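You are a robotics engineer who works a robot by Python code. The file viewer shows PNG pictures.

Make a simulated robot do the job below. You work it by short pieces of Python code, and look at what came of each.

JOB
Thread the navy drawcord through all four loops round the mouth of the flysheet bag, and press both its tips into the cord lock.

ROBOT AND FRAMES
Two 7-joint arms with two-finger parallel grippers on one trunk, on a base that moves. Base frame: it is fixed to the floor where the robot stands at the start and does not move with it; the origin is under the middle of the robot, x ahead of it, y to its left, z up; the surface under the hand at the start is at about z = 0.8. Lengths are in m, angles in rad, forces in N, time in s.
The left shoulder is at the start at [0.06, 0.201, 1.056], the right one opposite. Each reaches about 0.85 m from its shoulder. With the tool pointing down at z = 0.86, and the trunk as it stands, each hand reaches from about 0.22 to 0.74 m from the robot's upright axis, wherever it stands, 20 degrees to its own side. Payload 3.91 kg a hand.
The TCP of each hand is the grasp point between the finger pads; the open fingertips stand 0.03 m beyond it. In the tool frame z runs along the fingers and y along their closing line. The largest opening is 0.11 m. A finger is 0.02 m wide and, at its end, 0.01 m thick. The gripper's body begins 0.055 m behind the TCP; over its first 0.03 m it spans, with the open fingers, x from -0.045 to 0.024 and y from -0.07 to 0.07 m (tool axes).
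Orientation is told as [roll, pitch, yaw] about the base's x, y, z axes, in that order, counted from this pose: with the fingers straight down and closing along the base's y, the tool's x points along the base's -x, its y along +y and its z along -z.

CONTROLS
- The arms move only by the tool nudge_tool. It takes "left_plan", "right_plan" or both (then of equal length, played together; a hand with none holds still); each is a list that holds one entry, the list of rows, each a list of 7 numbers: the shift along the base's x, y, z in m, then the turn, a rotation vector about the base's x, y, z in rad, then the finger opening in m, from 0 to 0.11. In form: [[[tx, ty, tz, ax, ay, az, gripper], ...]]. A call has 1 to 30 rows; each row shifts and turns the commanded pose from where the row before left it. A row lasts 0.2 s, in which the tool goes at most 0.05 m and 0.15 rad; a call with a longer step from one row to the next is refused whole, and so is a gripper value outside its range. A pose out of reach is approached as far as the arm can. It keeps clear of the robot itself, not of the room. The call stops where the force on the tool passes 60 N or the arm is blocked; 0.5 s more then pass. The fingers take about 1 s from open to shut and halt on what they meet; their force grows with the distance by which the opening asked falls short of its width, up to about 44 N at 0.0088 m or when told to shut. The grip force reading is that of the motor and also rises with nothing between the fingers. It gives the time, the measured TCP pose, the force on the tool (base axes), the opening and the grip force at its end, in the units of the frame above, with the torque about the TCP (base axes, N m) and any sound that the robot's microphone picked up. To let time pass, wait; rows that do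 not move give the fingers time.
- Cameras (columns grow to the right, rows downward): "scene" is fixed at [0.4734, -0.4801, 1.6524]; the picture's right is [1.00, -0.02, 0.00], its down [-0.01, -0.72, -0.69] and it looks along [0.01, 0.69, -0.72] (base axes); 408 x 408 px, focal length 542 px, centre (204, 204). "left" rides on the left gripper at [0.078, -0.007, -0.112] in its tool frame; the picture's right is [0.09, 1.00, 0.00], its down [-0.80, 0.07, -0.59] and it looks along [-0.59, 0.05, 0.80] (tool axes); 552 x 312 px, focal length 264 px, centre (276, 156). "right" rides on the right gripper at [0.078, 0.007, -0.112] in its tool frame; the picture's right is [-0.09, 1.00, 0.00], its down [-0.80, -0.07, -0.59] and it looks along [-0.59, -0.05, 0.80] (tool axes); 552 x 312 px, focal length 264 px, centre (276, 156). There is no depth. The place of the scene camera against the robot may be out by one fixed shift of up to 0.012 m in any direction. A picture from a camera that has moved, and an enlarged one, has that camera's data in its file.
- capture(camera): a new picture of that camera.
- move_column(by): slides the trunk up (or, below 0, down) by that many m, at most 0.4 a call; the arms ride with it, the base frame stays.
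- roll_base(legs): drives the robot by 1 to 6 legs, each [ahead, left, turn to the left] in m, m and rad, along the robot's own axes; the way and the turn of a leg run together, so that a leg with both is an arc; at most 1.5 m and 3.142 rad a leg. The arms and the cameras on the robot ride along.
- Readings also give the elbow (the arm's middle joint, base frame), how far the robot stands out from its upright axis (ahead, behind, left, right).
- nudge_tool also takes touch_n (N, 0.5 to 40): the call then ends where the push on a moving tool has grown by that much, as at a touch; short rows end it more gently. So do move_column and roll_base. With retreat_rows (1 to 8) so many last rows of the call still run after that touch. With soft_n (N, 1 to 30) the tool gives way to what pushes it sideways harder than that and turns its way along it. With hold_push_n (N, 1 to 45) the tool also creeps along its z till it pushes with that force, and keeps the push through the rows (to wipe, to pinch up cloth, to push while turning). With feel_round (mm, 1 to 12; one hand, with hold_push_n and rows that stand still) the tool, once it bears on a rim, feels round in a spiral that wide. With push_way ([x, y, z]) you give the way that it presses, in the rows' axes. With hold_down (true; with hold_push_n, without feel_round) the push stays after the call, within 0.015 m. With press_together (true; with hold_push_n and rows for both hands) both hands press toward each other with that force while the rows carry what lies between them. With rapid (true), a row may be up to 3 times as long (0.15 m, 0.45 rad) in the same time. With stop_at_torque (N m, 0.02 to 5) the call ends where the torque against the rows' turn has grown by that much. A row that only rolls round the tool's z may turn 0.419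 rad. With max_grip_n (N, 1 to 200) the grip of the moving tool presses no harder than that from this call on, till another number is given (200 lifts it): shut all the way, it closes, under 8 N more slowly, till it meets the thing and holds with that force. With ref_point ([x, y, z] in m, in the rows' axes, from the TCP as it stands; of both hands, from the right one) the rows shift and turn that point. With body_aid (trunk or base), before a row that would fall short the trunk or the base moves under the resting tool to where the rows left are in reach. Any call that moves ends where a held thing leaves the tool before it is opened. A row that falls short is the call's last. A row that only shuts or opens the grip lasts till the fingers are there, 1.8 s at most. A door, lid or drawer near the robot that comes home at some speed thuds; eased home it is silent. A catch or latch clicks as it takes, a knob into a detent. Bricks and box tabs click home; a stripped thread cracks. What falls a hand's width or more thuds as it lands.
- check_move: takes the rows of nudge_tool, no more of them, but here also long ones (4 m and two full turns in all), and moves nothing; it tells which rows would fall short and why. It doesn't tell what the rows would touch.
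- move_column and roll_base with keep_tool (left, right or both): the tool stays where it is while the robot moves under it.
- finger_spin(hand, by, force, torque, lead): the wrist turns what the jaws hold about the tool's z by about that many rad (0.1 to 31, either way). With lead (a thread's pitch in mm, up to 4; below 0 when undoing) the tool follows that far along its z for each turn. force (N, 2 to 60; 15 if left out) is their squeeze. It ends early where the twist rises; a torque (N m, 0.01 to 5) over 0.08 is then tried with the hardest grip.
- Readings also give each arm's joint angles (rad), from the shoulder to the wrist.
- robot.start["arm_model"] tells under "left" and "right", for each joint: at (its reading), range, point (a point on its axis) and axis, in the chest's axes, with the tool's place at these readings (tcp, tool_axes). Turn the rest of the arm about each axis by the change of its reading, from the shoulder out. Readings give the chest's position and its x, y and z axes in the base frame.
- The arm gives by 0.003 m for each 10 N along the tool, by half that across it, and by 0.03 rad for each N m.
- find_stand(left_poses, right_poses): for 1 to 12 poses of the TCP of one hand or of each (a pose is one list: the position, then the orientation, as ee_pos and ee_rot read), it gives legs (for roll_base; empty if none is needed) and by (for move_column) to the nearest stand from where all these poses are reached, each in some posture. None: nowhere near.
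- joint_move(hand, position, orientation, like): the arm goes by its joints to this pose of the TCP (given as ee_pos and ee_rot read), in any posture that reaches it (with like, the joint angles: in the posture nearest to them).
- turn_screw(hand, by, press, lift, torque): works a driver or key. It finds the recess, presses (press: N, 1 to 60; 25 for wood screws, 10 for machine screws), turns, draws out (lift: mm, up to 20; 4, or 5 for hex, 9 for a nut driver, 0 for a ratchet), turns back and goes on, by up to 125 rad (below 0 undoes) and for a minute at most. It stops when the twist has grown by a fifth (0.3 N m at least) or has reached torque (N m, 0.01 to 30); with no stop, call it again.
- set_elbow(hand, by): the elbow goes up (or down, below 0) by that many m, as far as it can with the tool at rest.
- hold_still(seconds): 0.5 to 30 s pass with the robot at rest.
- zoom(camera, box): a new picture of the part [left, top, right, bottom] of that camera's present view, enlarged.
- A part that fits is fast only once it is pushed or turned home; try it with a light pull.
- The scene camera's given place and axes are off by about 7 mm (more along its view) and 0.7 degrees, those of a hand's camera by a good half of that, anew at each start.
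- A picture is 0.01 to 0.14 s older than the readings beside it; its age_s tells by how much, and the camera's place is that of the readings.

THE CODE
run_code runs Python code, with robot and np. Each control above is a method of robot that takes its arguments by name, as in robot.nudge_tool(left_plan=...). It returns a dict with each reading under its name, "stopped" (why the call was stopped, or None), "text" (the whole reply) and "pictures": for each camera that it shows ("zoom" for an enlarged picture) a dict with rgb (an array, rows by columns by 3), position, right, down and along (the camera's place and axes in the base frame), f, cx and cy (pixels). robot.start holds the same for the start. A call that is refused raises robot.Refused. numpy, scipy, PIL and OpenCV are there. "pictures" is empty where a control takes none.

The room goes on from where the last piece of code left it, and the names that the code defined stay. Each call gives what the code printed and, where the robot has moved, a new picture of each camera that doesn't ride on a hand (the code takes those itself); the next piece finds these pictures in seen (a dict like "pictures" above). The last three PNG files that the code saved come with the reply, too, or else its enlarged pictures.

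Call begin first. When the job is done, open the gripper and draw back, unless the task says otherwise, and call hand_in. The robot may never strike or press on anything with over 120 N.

Request:
begin()

```text
The code runs in /workdir/runs/start0.
time_s: 0.0
left_ee_pos: [0.2486, 0.3701, 1.2277]
left_ee_rot: [0.001, 0.0, 0.0]
left_wrist_force: [-0.4, -0.5, -0.5]
left_moment: [0.0, 0.01, 0.03]
left_finger_gap: 0.1098
left_grasp_force: 0.1
left_joint angles: [0.545, -0.342, 0.236, 1.597, -0.258, 1.759, -0.38]
left_elbow: [-0.0358, 0.2579, 1.3733]
right_ee_pos: [0.3087, -0.0001, 1.2352]
right_ee_rot: [0.0, 0.002, 0.001]
right_wrist_force: [0.3, 0.6, -0.5]
right_moment: [0.02, -0.03, 0.03]
right_finger_gap: 0.1097
right_grasp_force: 0.0
right_joint angles: [-1.011, 0.286, -0.127, 1.389, -0.187, 1.738, 0.876]
right_elbow: [0.1121, -0.2339, 1.3856]
trunk travel left (down, up): [-0.5, 0.09]
robot x, y, heading: [-0.0021, 0.0021, -0.001]
stands out: [0.361, 0.287, 0.44, 0.311]
chest position: [0.0002, -0.0001, 1.0552]
chest axes: [[1.0, 0.0, -0.0007], [0.0, 1.0, -0.0006], [0.0007, 0.0006, 1.0]]
at 0 s; pictures: scene
```

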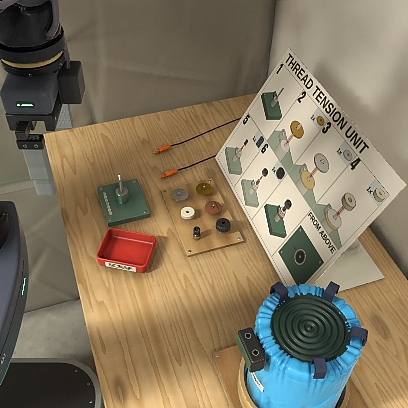

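```python
import json
from PIL import Image
print(robot.start.keys())
print(robot.start['arm_model'])
for c in ['left','right']:
    r=robot.capture(camera=c)
    p=r['pictures'][c]
    Image.fromarray(p['rgb']).save(f'{c}.png')
    print({k:v for k,v in p.items() if k!='rgb'})
r=robot.zoom(camera='scene',box=[200,250,408,408])
p=r['pictures']['zoom']; print(p['rgb'].shape,{k:v for k,v in p.items() if k!='rgb'})
Image.fromarray(p['rgb']).save('z.png')
```

```text
dict_keys(['stopped', 'text', 'time_s', 'left_ee_pos', 'left_ee_rot', 'left_wrist_force', 'left_moment', 'left_finger_gap', 'left_grasp_force', 'left_joint angles', 'left_elbow', 'right_ee_pos', 'right_ee_rot', 'right_wrist_force', 'right_moment', 'right_finger_gap', 'right_grasp_force', 'right_joint angles', 'right_elbow', 'trunk travel left (down, up)', 'robot x, y, heading', 'stands out', 'chest position', 'chest axes', 'pictures', 'arm_model'])
{'left': {'at': [0.54384, -0.34156, 0.23649, 1.5975, -0.25813, 1.75877, -0.37978], 'range': [[-2.25147, 2.25147], [-1.46608, 2.05949], [-2.56563, 2.56563], [0.03491, 2.6529], [-2.86234, 2.86234], [-2.00713, 2.00713], [-3.00197, 3.00197]], 'point': [[0.0594, 0.1457, -0.1508], [0.0593, 0.2007, 0.0004], [0.0301, 0.2169, 0.0962], [-0.0379, 0.2547, 0.3196], [0.0532, 0.2911, 0.3384], [0.2468, 0.3683, 0.3782], [0.2468, 0.3683, 0.3082]], 'axis': [[-0.0007, 0.3423, 0.9396], [-0.5173, 0.804, -0.2933], [0.2874, -0.1596, -0.9444], [-0.314, 0.9158, -0.2503], [-0.9123, -0.3641, -0.1877], [-0.3707, 0.9287, 0.0003], [-0.0007, -0.0006, 1.0]], 'slides': [False, False, False, False, False, False, False], 'tcp': [0.2469, 0.3684, 0.1732], 'tool_axes': [[-1.0, 0.0, -0.0007], [0.0, 1.0, 0.0006], [0.0007, 0.0006, -1.0]]}, 'right': {'at': [-1.01002, 0.28693, -0.12741, 1.38928, -0.18605, 1.7387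, 0.87668], 'range': [[-2.25147, 2.25147], [-1.46608, 2.05949], [-2.56563, 2.56563], [0.03491, 2.6529], [-2.86234, 2.86234], [-2.00713, 2.00713], [-3.00197, 3.00197]], 'point': [[0.0594, -0.1468, -0.151], [0.0593, -0.2021, 0.0001], [0.0745, -0.2127, 0.0998], [0.1099, -0.2374, 0.3325], [0.1729, -0.1617, 0.3492], [0.3066, -0.001, 0.3849], [0.3067, -0.0009, 0.3149]], 'axis': [[0.0007, 0.3435, -0.9392], [-0.847, 0.4995, 0.1821], [0.1498, -0.1044, 0.9832], [-0.7753, 0.6047, 0.1824], [0.6306, 0.7577, 0.168], [-0.7687, 0.6397, -0.0001], [0.0007, 0.0007, -1.0]], 'slides': [False, False, False, False, False, False, False], 'tcp': [0.3068, -0.0008, 0.1799], 'tool_axes': [[-1.0, -0.0001, -0.0007], [-0.0001, 1.0, 0.0007], [0.0007, 0.0007, -1.0]]}}
{'position': array([0.171 , 0.3627, 1.3393]), 'right': array([-8.820e-02,  9.961e-01, -3.000e-04]), 'down': array([0.8009, 0.0711, 0.5946]), 'along': array([ 0.5923,  0.0522, -0.8041]), 'f': 264.2, 'cx': 276.0, 'cy': 156.0, 'age_s': 0.035}
{'position': array([0.2298, 0.0082, 1.3462]), 'right': array([ 8.88e-02,  9.96e-01, -1.00e-04]), 'down': array([ 0.801 , -0.0713,  0.5943]), 'along': array([ 0.592 , -0.0529, -0.8042]), 'f': 264.2, 'cx': 276.0, 'cy': 156.0, 'age_s': 0.03}
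(408, 408, 3) {'position': array([ 0.4734, -0.4801,  1.6524]), 'right': array([ 0.9998, -0.0199,  0.    ]), 'down': array([-0.0144, -0.7233, -0.6904]), 'along': array([ 0.0137,  0.6902, -0.7235]), 'f': 1062.9, 'cx': 7.8, 'cy': 7.8, 'age_s': 0.039}
at 0 s; pictures: left.png, right.png, z.png
```

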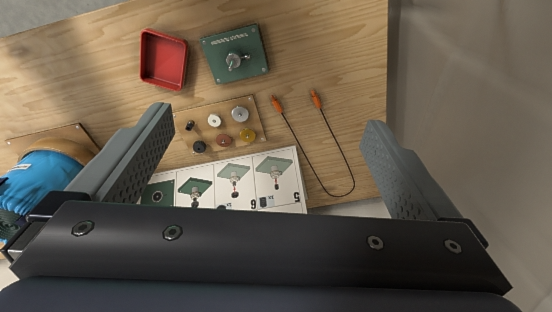

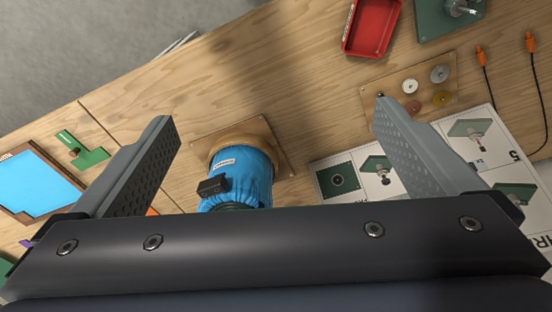

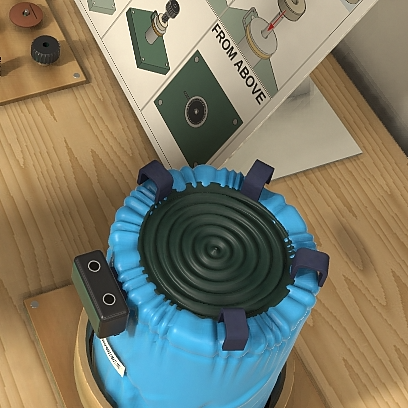

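```python
import numpy as np, cv2
from PIL import Image, ImageDraw
from scipy.spatial.transform import Rotation as Rot
np.set_printoptions(precision=4,suppress=True,linewidth=150)
def save(p,name,scale=1):
    im=Image.fromarray(p['rgb'])
    if scale!=1: im=im.resize((int(im.width*scale),int(im.height*scale)),Image.LANCZOS)
    im.save(name)
def cap(c,name=None,scale=1):
    p=robot.capture(camera=c)['pictures'][c]
    if name: save(p,name,scale)
    return p
def zoom(c,box,name=None,scale=1):
    p=robot.zoom(camera=c,box=list(map(float,box)))['pictures']['zoom']
    if name: save(p,name,scale)
    return p
def ray(p,u,v):
    d=p['along']+p['right']*(u-p['cx'])/p['f']+p['down']*(v-p['cy'])/p['f']
    return np.array(p['position']),d/np.linalg.norm(d)
def onz(p,u,v,z):
    o,d=ray(p,u,v); return o+d*(z-o[2])/d[2]
def proj(p,X):
    d=np.array(X)-p['position']; z=d@p['along']
    return np.array([p['cx']+p['f']*(d@p['right'])/z,p['cy']+p['f']*(d@p['down'])/z])
def tri(rays):
    A=np.zeros((3,3));b=np.zeros(3)
    for o,d in rays:
        M=np.eye(3)-np.outer(d,d);A+=M;b+=M@o
    X=np.linalg.solve(A,b)
    return X,[np.linalg.norm(np.cross(X-o,d)) for o,d in rays]
S0=cap('scene','s.png',2.5)
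Z1=zoom('scene',[140,100,260,220],'z1.png',2)
Z2=zoom('scene',[230,270,380,420-12],'z2.png',2)
print({k:v for k,v in Z2.items() if k!='rgb'})
```

```text
{'position': array([ 0.4734, -0.4801,  1.6524]), 'right': array([ 0.9998, -0.0199,  0.    ]), 'down': array([-0.0144, -0.7233, -0.6904]), 'along': array([ 0.0137,  0.6902, -0.7235]), 'f': 1473.9, 'cx': -70.7, 'cy': -146.9, 'age_s': 0.039}
at 0 s; pictures: s.png, z1.png, z2.png
```

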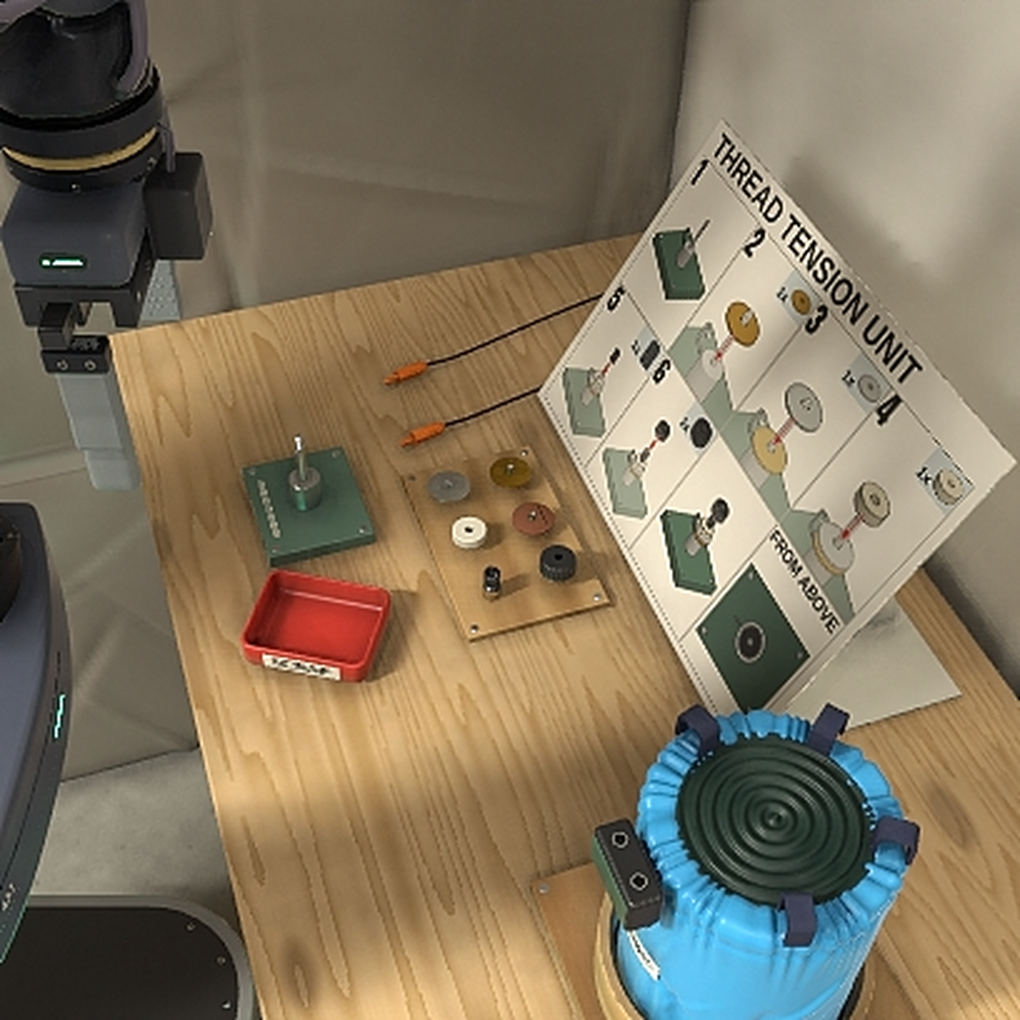

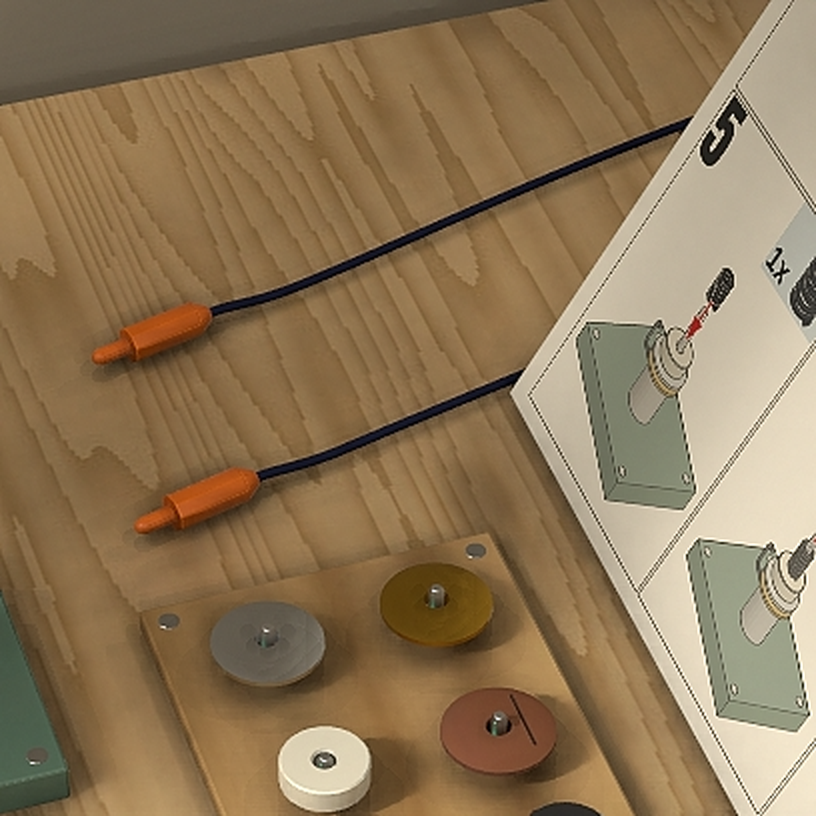

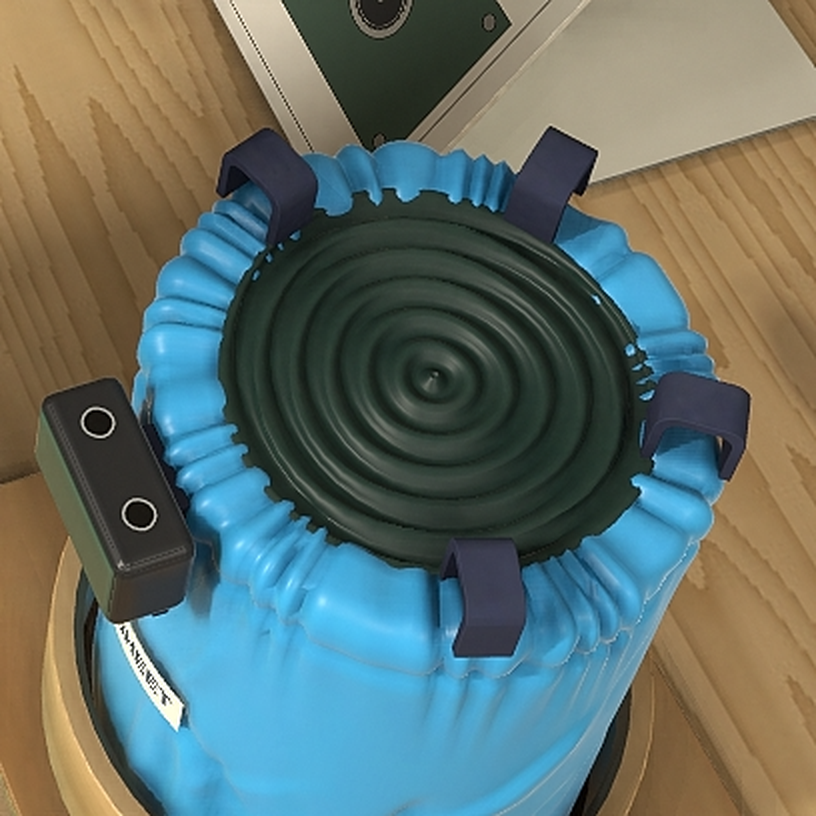

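```python
L0=cap('left');R0=cap('right')
for n,(u,v) in dict(tipA=(97,356),tipA_b=(212,313),tipB=(140,527),tipB_b=(259,476)).items():
    print(n,onz(Z1,u/2,v/2,0.805))
for n,(u,v) in dict(tipA=(310,90),tipB=(272,95),U=(345,196)).items():
    print(n,onz(L0,u,v,0.805))
print(tri([ray(Z1,97/2,356/2),ray(L0,310,90)]))
print(tri([ray(Z1,140/2,527/2),ray(L0,272,95)]))
for z in [0.9,0.95,1.0]:
    print(z,onz(Z2,435/2,378/2,z),onz(Z2,120/2,468/2,z),onz(R0,213,187,z))
print(tri([ray(Z2,120/2,468/2),ray(R0,213,189)]))
zoom('right',[150,110,330,230],'z.png',1.5)
zoom('left',[240,60,400,220],'z1.png',1.5)
```

```text
tipA [0.3746 0.5004 0.805 ]
tipA_b [0.4143 0.5227 0.805 ]
tipB [0.3927 0.4133 0.805 ]
tipB_b [0.432  0.4375 0.805 ]
tipA [0.3846 0.4539 0.805 ]
tipB [0.403  0.3745 0.805 ]
U [0.6876 0.6044 0.805 ]
(array([0.3747, 0.4501, 0.844 ]), [np.float64(0.005809572549355228), np.float64(0.005809572549355245)])
(array([0.3927, 0.3755, 0.8378]), [np.float64(0.003983247653506415), np.float64(0.003983247653506463)])
0.9 [ 0.6493 -0.0347  0.9   ] [ 0.5557 -0.0617  0.9   ] [ 0.6337 -0.1733  0.9   ]
0.95 [ 0.6376 -0.0643  0.95  ] [ 0.5502 -0.0895  0.95  ] [ 0.5884 -0.153   0.95  ]
1.0 [ 0.6259 -0.0939  1.    ] [ 0.5447 -0.1173  1.    ] [ 0.5432 -0.1326  1.    ]
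(array([ 0.5407, -0.1272,  1.0123]), [np.float64(0.0036920662553105795), np.float64(0.0036920662553106575)])
at 0 s; pictures: z.png, z1.png
```

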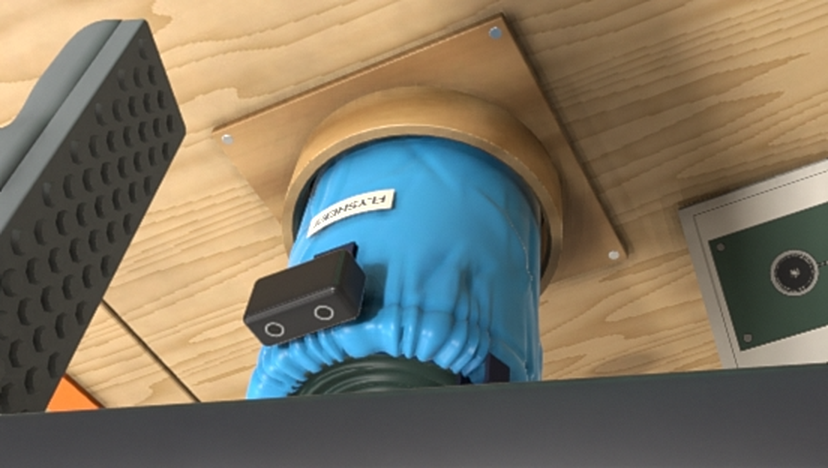

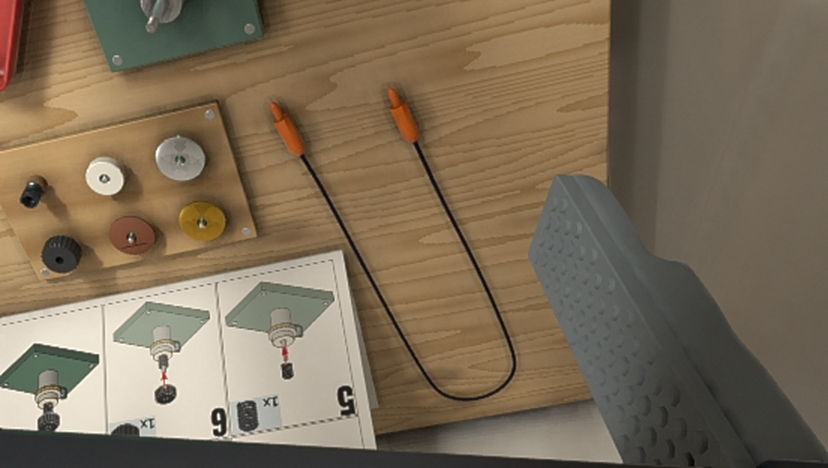

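```python
R0m=np.diag([-1.,1,-1])
def Rof(rpy): return Rot.from_euler('xyz',rpy).as_matrix()@R0m
def rpyof(R): return Rot.from_matrix(R@R0m).as_euler('xyz')
ST=dict(robot.start)
GR={'left':0.11,'right':0.11}
def upd(r):
    global ST
    ST.update({k:v for k,v in r.items() if k!='pictures'}); return r
def pose(h): return np.array(ST[h+'_ee_pos']),Rof(ST[h+'_ee_rot'])
def rows_to(p0,Ra,p1,Rb,g,step=0.03,astep=0.12,n=None):
    d=np.array(p1)-p0; rv=Rot.from_matrix(Rb@Ra.T).as_rotvec()
    if n is None: n=int(max(1,np.ceil(np.linalg.norm(d)/step),np.ceil(np.linalg.norm(rv)/astep)))
    return [[*map(float,d/n),*map(float,rv/n),float(g)] for _ in range(n)]
def show(h=None):
    for hh in ([h] if h else ['left','right']):
        print(hh,'pos',np.array(ST[hh+'_ee_pos']),'rot',np.array(ST[hh+'_ee_rot']),'F',ST[hh+'_wrist_force'],'gap',ST[hh+'_finger_gap'],'gf',ST[hh+'_grasp_force'],'q',ST[hh+'_joint angles'],'elb',ST[hh+'_elbow'])
def run(h,rows,**kw):
    r=None
    for i in range(0,len(rows),30):
        r=upd(robot.nudge_tool(**{h+'_plan':[rows[i:i+30]]},**kw))
        if r['stopped']: print('STOPPED',r['stopped']); break
    return r
def goto(h,p=None,R=None,g=None,step=0.03,astep=0.12,quiet=False,**kw):
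    p0,Ra=pose(h)
    if p is None: p=p0
    if R is None: R=Ra
    R=np.array(R)
    if R.shape==(3,): R=Rof(R)
    if g is not None: GR[h]=g
    r=run(h,rows_to(p0,Ra,p,R,GR[h],step,astep),**kw)
    if not quiet: show(h)
    return r
def chk(h,p,R):
    p0,Ra=pose(h); R=np.array(R)
    if R.shape==(3,): R=Rof(R)
    rows=rows_to(p0,Ra,p,R,GR[h],0.1,0.3)
    return robot.check_move(**{h+'_plan':[rows]})['text']
print(chk('right',[0.55,-0.11,1.17],[0,0,0]))
r=goto('right',[0.55,-0.11,1.2],[0,0,0])
print(r['text'])
Ra1=cap('right','r.png',2)
```

```text
every row is in reach
right pos [ 0.5481 -0.1093  1.1995] rot [-0.002  0.003  0.001] F [0.3, -0.7, 0.2] gap 0.1097 gf 0.1 q [-0.49, 0.714, -0.23, 0.737, -0.188, 1.808, 0.272] elb [0.2558, -0.1906, 1.335]
time_s: 2.9
left_ee_pos: [0.2488, 0.3697, 1.2281]
left_ee_rot: [-0.001, 0.002, 0.0]
left_wrist_force: [-0.3, 0.2, 0.4]
left_moment: [0.01, 0.0, 0.01]
left_finger_gap: 0.1098
left_grasp_force: 0.0
left_joint angles: [0.545, -0.342, 0.236, 1.597, -0.258, 1.761, -0.38]
left_elbow: [-0.0391, 0.2553, 1.3753]
right_ee_pos: [0.5481, -0.1093, 1.1995]
right_ee_rot: [-0.002, 0.003, 0.001]
right_wrist_force: [0.3, -0.7, 0.2]
right_moment: [0.04, -0.04, 0.04]
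right_finger_gap: 0.1097
right_grasp_force: 0.1
right_joint angles: [-0.49, 0.714, -0.23, 0.737, -0.188, 1.808, 0.272]
right_elbow: [0.2558, -0.1906, 1.335]
right joints allow a turn about the tool's z of: [2.967, -3.491]
trunk travel left (down, up): [-0.5, 0.09]
robot x, y, heading: [-0.0021, 0.0021, -0.001]
stands out: [0.595, 0.287, 0.44, 0.295]
chest position: [0.0017, 0.0009, 1.056]
chest axes: [[1.0, 0.0, -0.0013], [0.0, 1.0, -0.0005], [0.0013, 0.0005, 1.0]]
at 3 s; pictures: scene, r.png
```

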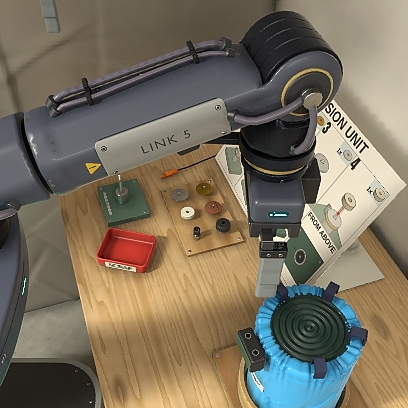

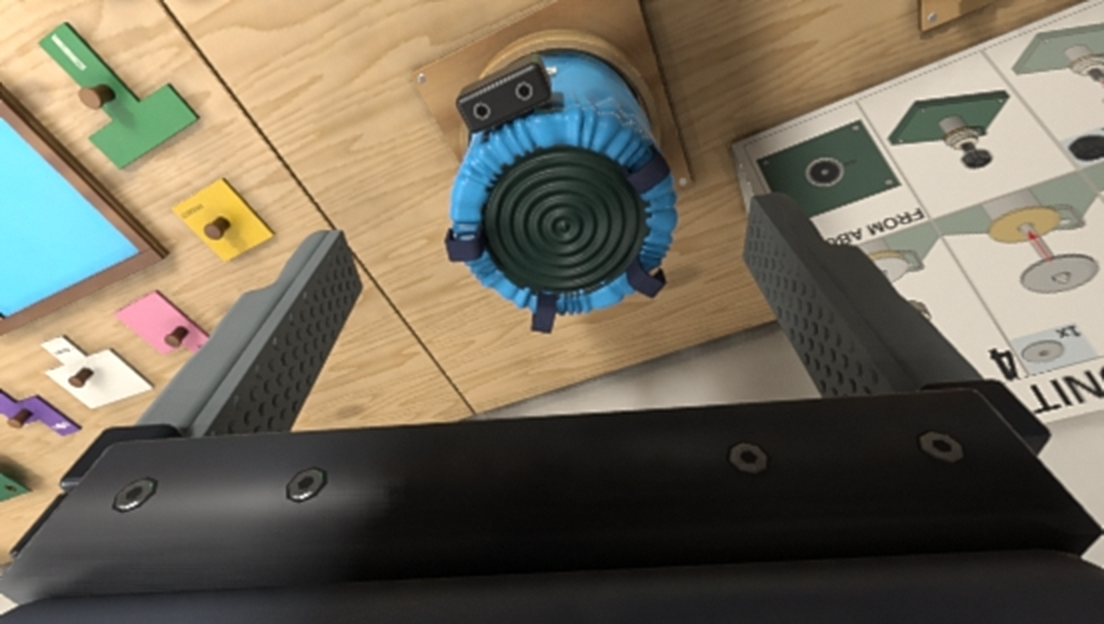

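```python
V={}
V['a']=zoom('right',[200,10,360,175],'va.png',2)
print(V['a']['rgb'].shape)
goto('right',[0.56,-0.11,1.12],[0,0,0])
V['bfull']=cap('right','r.png',2)
V['b']=zoom('right',[180,20,380,220],'vb.png',2)
```

```text
(312, 552, 3)
right pos [ 0.5616 -0.1104  1.121 ] rot [-0.002  0.003  0.001] F [0.0, 0.0, -0.6] gap 0.1097 gf 0.0 q [-0.45, 0.719, -0.23, 0.967, -0.187, 1.564, 0.279] elb [0.26, -0.1987, 1.328]
at 4 s; pictures: scene, va.png, r.png, vb.png
```

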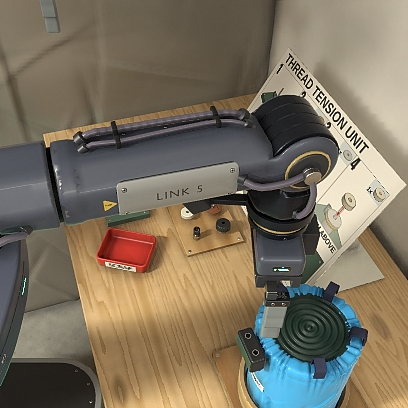

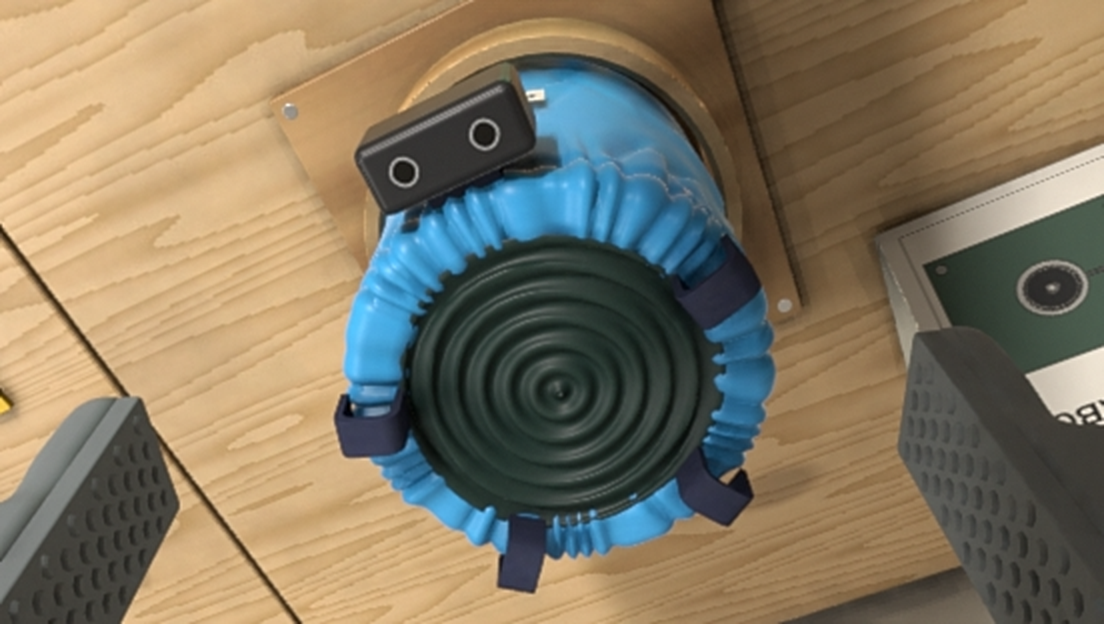

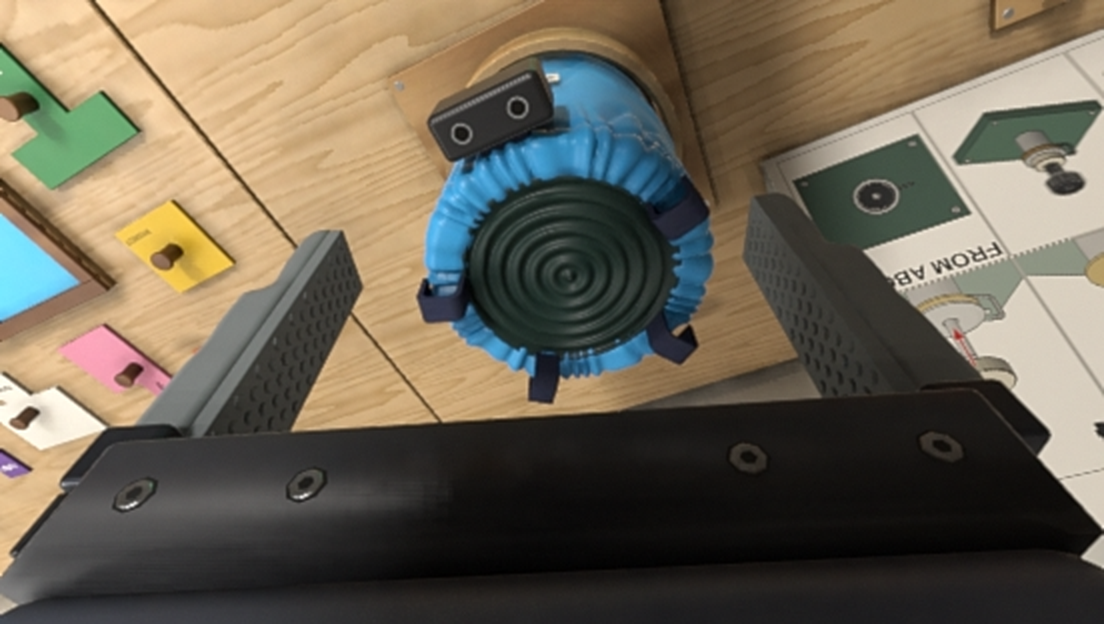

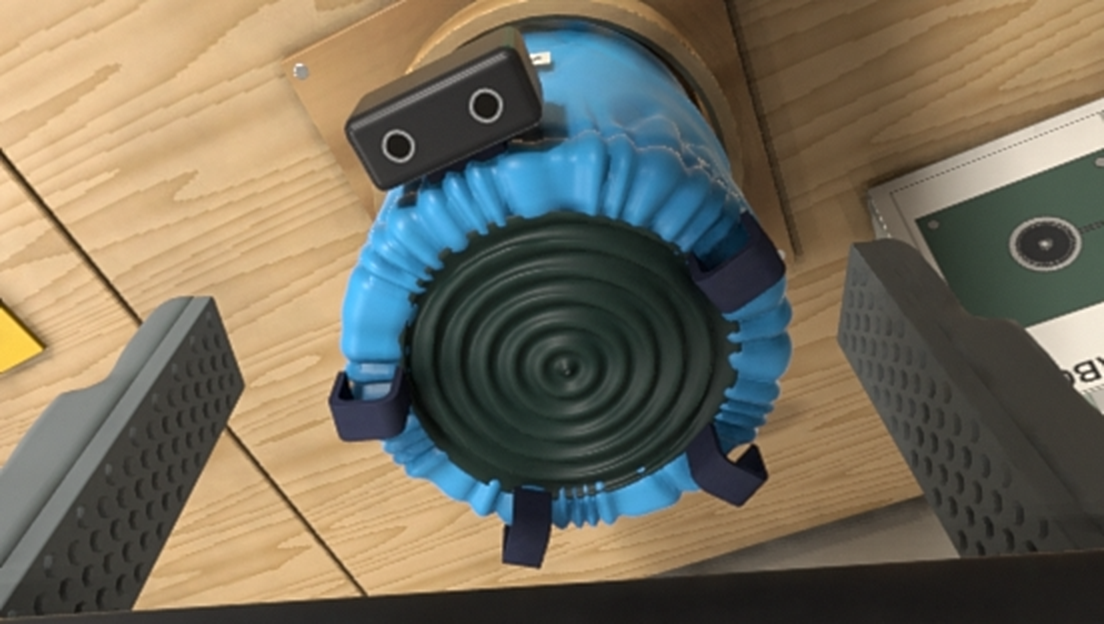

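```python
def T(*obs):
    X,e=tri([ray(p,u/s,v/s) for p,u,v,s in obs]); return X,np.array(e)*1000
print('h1',T((V['a'],403,172,2),(V['b'],398,146,2)), T((V['a'],403,172,2),(V['b'],398,146,2),(Z2,139,514,2)))
print('h2',T((V['a'],484,134,2),(V['b'],485,105,2)), T((V['a'],484,134,2),(V['b'],485,105,2),(Z2,98,423,2)))
print('c',T((V['a'],561,392,2),(V['b'],566,369,2)), T((V['a'],561,392,2),(V['b'],566,369,2),(Z2,435,378,2)))
goto('right',[0.56,-0.22,1.12],[0,0,0])
V['cfull']=cap('right','r.png',2)
u,v=proj(V['cfull'],[0.61,-0.11,1.0]);print(u,v)
V['c']=zoom('right',[u-100,v-100,u+100,v+100],'vc.png',2)
```

```text
h1 (array([ 0.5501, -0.1485,  1.0092]), array([0.1498, 0.1498])) (array([ 0.5448, -0.1451,  1.0282]), array([0.4729, 0.6553, 0.3188]))
h2 (array([ 0.5419, -0.1238,  1.0077]), array([0.2585, 0.2585])) (array([ 0.5368, -0.122 ,  1.0295]), array([0.166 , 0.6815, 0.5247]))
c (array([ 0.6294, -0.1082,  1.0017]), array([0.4916, 0.4916])) (array([ 0.6196, -0.1074,  1.0204]), array([0.1706, 2.0063, 1.8439]))
right pos [ 0.5588 -0.2197  1.1205] rot [ 0.    -0.007  0.002] F [-0.5, 0.5, 0.0] gap 0.1097 gf 0.0 q [-0.288, 0.607, -0.257, 1.035, -0.204, 1.534, 0.082] elb [0.2421, -0.2442, 1.3366]
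389.4796884000962 113.71585055360923
at 5 s; pictures: scene, r.png, vc.png
```

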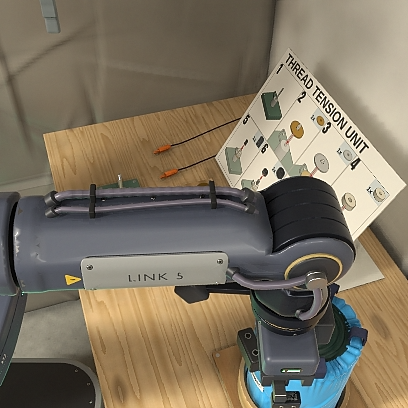

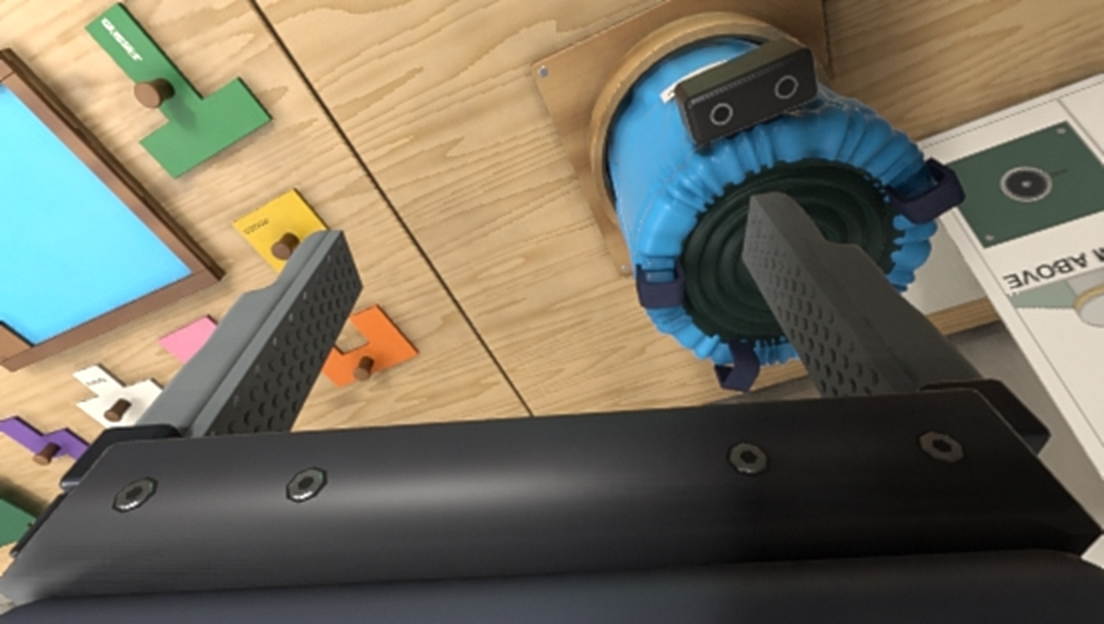

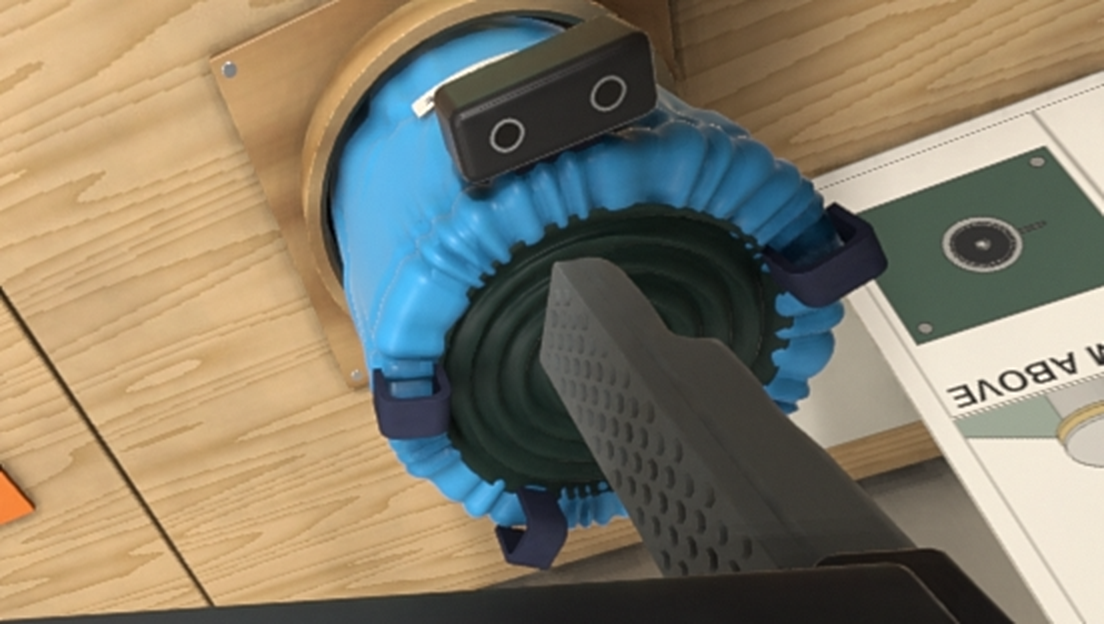

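```python
print('h1',T((V['a'],403,172,2),(V['b'],398,146,2),(V['c'],507,135,2)))
print('h2',T((V['a'],484,134,2),(V['b'],485,105,2),(V['c'],608,93,2)))
print('screw',T((V['a'],290,112,2),(V['b'],300,71,2),(V['c'],230,70,2)))
print('sign',T((V['a'],1052,287,2),(V['b'],1046,244,2),(V['c'],982,244,2)))
print('sign top right',T((V['cfull'],1100,470,2),(S0,1016,463,2.5)))
goto('right',[0.54,-0.05,1.13],[0,0,0])
V['dfull']=cap('right','r.png',2)
u,v=proj(V['dfull'],[0.61,-0.11,1.02]);print(u,v)
V['d']=zoom('right',[u-100,v-100,u+100,v+100],'vd.png',2)
```

```text
h1 (array([ 0.5486, -0.1477,  1.0137]), array([0.3141, 0.08  , 0.237 ]))
h2 (array([ 0.5405, -0.1234,  1.0133]), array([0.3268, 0.2271, 0.1435]))
screw (array([ 0.5671, -0.2233,  0.8278]), array([0.5426, 0.5797, 0.0566]))
sign (array([0.6627, 0.1168, 0.8718]), array([0.0736, 0.271 , 0.3029]))
sign top right (array([0.8413, 0.1772, 0.9908]), array([9.5677, 9.5677]))
right pos [ 0.5429 -0.0493  1.129 ] rot [ 0.003  0.004 -0.004] F [0.2, 0.8, -0.2] gap 0.1097 gf 0.0 q [-0.553, 0.744, -0.201, 0.962, -0.182, 1.585, 0.408] elb [0.2546, -0.1728, 1.3282]
222.87317028900387 148.0765333270686
at 7 s; pictures: scene, r.png, vd.png
```

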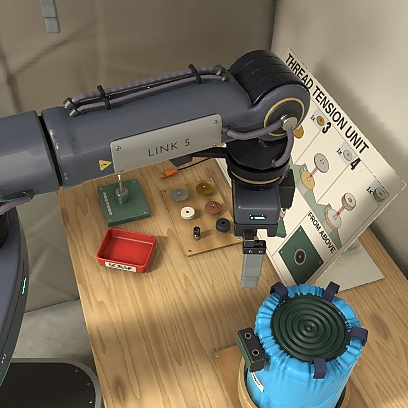

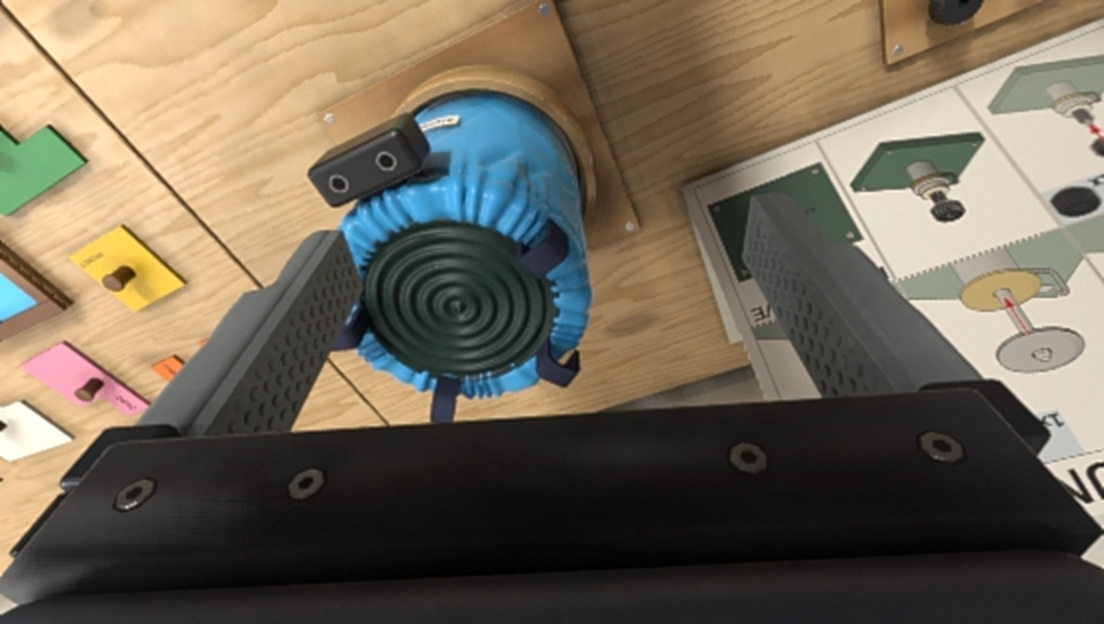

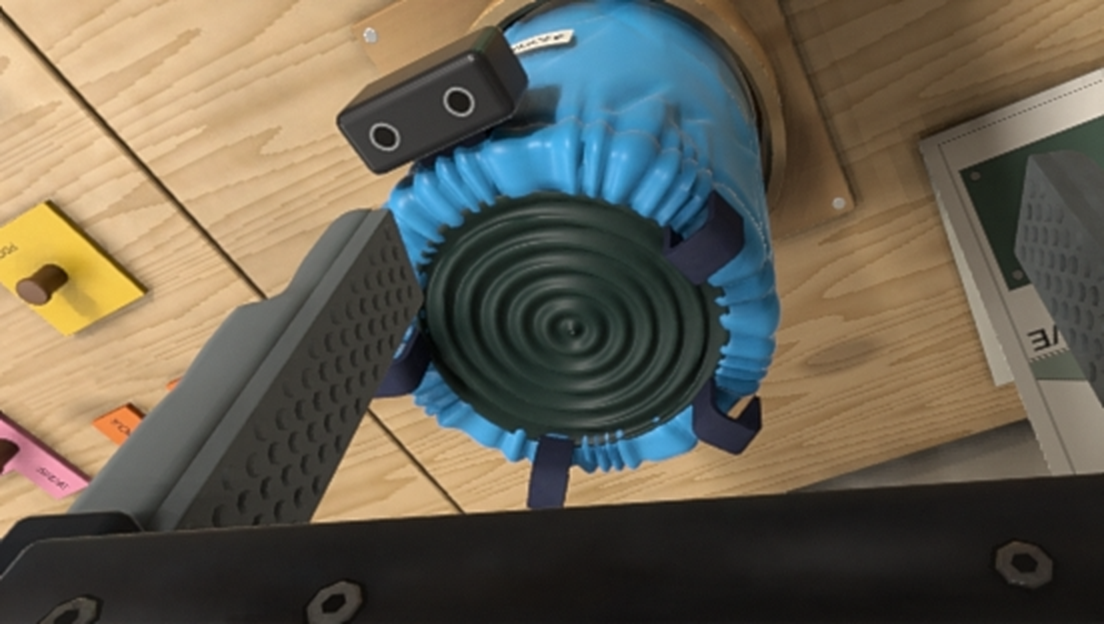

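```python
H1=np.array([0.5486,-0.1477,1.0135]);H2=np.array([0.5405,-0.1234,1.0135]);C=np.array([0.627,-0.108,1.006])
def zat(c,full,X,hw=46,name=None,scale=2):
    u,v=proj(full,X); hh=hw*312/552 if c!='scene' else hw
    W,H=(552,312) if c!='scene' else (408,408)
    u=np.clip(u,hw,W-hw);v=np.clip(v,hh,H-hh)
    return zoom(c,[u-hw,v-hh,u+hw,v+hh],name,scale)
def findring(p,X,rad=0.0042,srch=60):
    g=cv2.GaussianBlur(p['rgb'].astype(np.float32).mean(2),(0,0),1.0)
    th=np.linspace(0,2*np.pi,48,endpoint=False)
    def pts(r): return np.array([proj(p,X+r*np.array([np.cos(t),np.sin(t),0])) for t in th])
    c=proj(p,X)
    from scipy.ndimage import map_coordinates as mc
    best=None
    a,b,o=pts(rad),pts(rad*0.6),pts(rad*1.4)
    def sc(du,dv):
        f=lambda q: mc(g,[q[:,1][None]+dv[:,None]-0.5,q[:,0][None]+du[:,None]-0.5],order=1,mode='nearest')
        d=f(a)-np.maximum(f(b),f(o))
        return np.minimum(d,60).mean(1)
    du,dv=[x.ravel().astype(float) for x in np.meshgrid(np.arange(-srch,srch+1,2),np.arange(-srch,srch+1,2))]
    s=sc(du,dv);i=s.argmax();u0,v0=du[i],dv[i]
    du,dv=[x.ravel() for x in np.meshgrid(u0+np.arange(-3,3.1,.25),v0+np.arange(-3,3.1,.25))]
    s=sc(du,dv);w=np.maximum(s-0.9*s.max(),0)
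    return c+np.array([du@w,dv@w])/w.sum(),s.max()
for k in 'abcd':
    print(k,[ (findring(V[k],X,srch=14)) for X in (H1,H2)])
CAL={'right':[],'left':[]}
def calshot(h,name=None):
    f=cap(h); z=zat(h,f,(H1+H2)/2,60); z2=zat(h,f,C,110,name)
    CAL[h].append(dict(full=f,z=z,z2=z2,pose=pose(h)))
    print([findring(z,X,srch=36) for X in (H1,H2)],proj(z,H1),proj(z,H2))
for yaw,p in [(0.8,[0.55,-0.15,1.11]),(1.57,[0.58,-0.16,1.11])]:
    goto('right',p,[0,0,yaw]); calshot('right',f'v{yaw}.png')
```

```text
a [(array([202.0066,  86.1484]), np.float32(49.181087)), (array([242.2074,  67.289 ]), np.float32(49.612087))]
b [(array([199.2108,  73.159 ]), np.float32(48.527557)), (array([242.9923,  52.9299]), np.float32(49.618927))]
c [(array([253.6187,  67.8134]), np.float32(41.300533)), (array([304.154,  46.832]), np.float32(31.841513))]
d [(array([192.352,  68.515]), np.float32(37.89868)), (array([229.5041,  50.9814]), np.float32(41.967453))]
right pos [ 0.5474 -0.1514  1.1107] rot [ 0.002 -0.005  0.8  ] F [0.4, 0.1, 0.0] gap 0.1097 gf 0.0 q [-0.311, 0.618, -0.07, 1.105, -0.293, 1.506, -0.517] elb [0.2506, -0.2424, 1.3381]
[(array([185.6493, 128.5245]), np.float32(39.512684)), (array([316.0446, 178.8636]), np.float32(34.8645))] [210.1272 130.1465] [339.7331 181.1769]
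right pos [ 0.5815 -0.1607  1.1095] rot [0.    0.003 1.571] F [0.4, -0.1, -0.6] gap 0.1097 gf 0.1 q [-0.208, 0.723, 0.07, 0.925, -0.386, 1.59, -1.297] elb [0.279, -0.244, 1.3127]
code8:23: RuntimeWarning: invalid value encountered in divide
  return c+np.array([du@w,dv@w])/w.sum(),s.max()
[(array([241.1052,  91.2377]), np.float32(4.4154887)), (array([nan, nan]), np.float32(-0.2046752))] [254.1967  96.5005] [296.4867 211.6693]
at 11 s; pictures: scene, v0.8.png, v1.57.png
```

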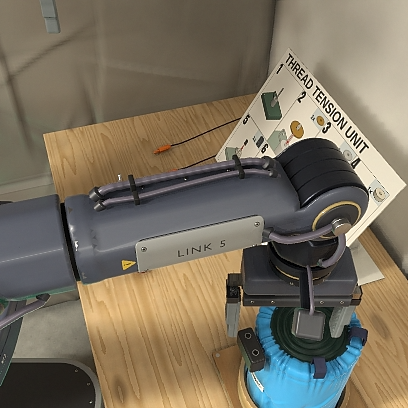

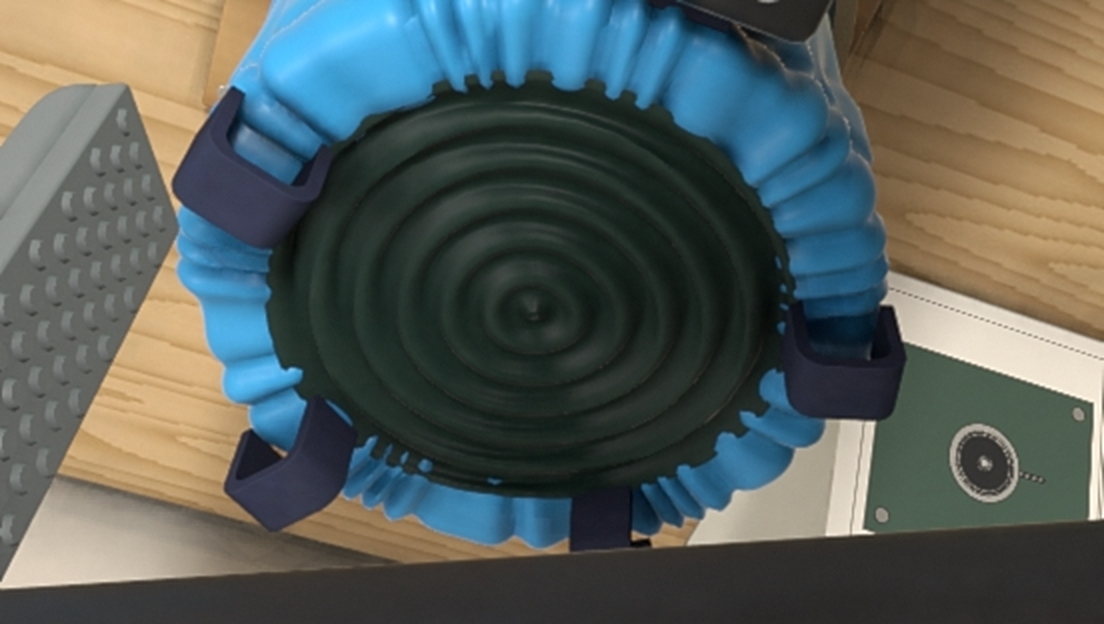

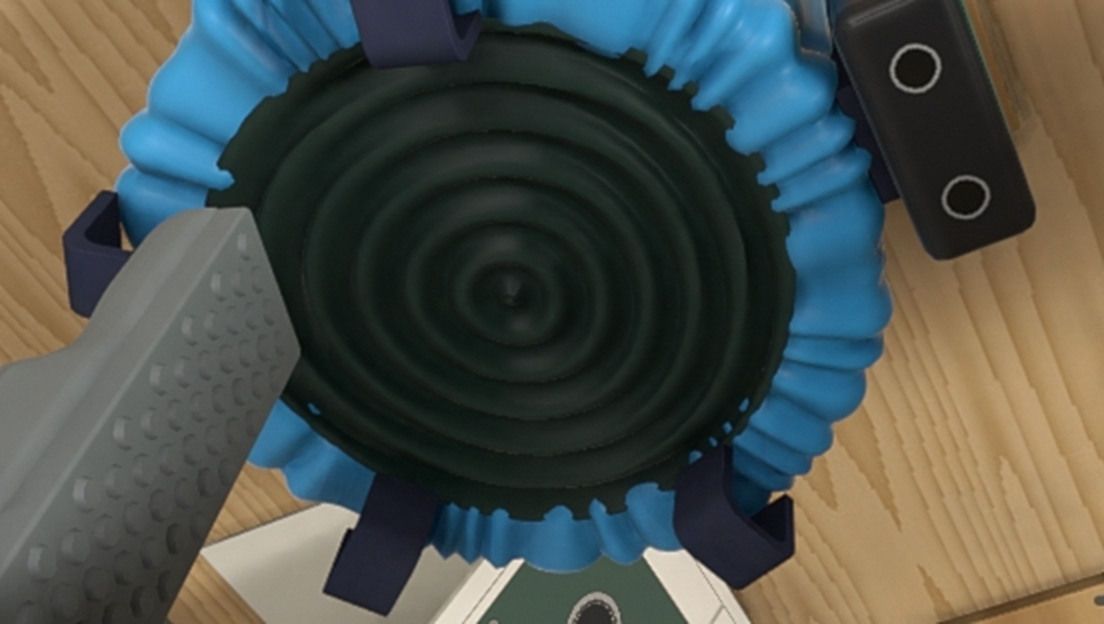

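```python
def calshot(h,name=None):
    f=cap(h); z=zat(h,f,(H1+H2)/2,70); z2=zat(h,f,C,150,name)
    CAL[h].append(dict(full=f,z=z,z2=z2,pose=pose(h)))
    print([findring(z,X,srch=50) for X in (H1,H2)],proj(z,H1),proj(z,H2))
z=CAL['right'][1]['z'];print([findring(z,X,srch=56) for X in (H1,H2)])
for rpy,p in [([0,0,0],[0.53,-0.12,1.10]),([0,0,-0.8],[0.53,-0.08,1.11]),([0,0,-1.57],[0.57,-0.08,1.11])]:
    goto('right',p,rpy); calshot('right',f'v{rpy[2]}.png')
```

```text
[(array([207.1621,  69.3248]), np.float32(49.150944)), (array([253.431, 187.445]), np.float32(41.663174))]
right pos [ 0.5282 -0.1191  1.101 ] rot [ 0.    -0.004 -0.009] F [-0.3, -0.2, -0.9] gap 0.1097 gf 0.1 q [-0.482, 0.606, -0.248, 1.211, -0.201, 1.431, 0.316] elb [0.2288, -0.2149, 1.3494]
[(array([223.057 , 177.1435]), np.float32(46.16943)), (array([332.8281, 131.1621]), np.float32(44.644207))] [221.8541 178.2115] [331.5938 132.8653]
right pos [ 0.5308 -0.0786  1.1097] rot [-0.004  0.001 -0.794] F [-0.2, 0.0, -0.7] gap 0.1097 gf 0.0 q [-0.618, 0.686, -0.389, 1.122, -0.091, 1.48, 1.105] elb [0.2329, -0.1725, 1.3426]
[(array([282.0256, 185.4869]), np.float32(43.07773)), (array([315.9171,  97.7306]), np.float32(45.480915))] [260.1978 197.8194] [293.0389 111.3984]
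right pos [ 0.5714 -0.0796  1.1094] rot [ 0.    -0.005 -1.575] F [0.1, 0.5, 0.4] gap 0.1097 gf 0.1 q [-0.613, 0.827, -0.536, 0.909, 0.04, 1.557, 1.787] elb [0.267, -0.1427, 1.3173]
[(array([320.8647, 166.382 ]), np.float32(52.588062)), (array([272.6113,  80.891 ]), np.float32(54.316162))] [299.1648 196.055 ] [251.0952 113.7391]
at 18 s; pictures: scene, v0.png, v-0.8.png, v-1.57.png
```

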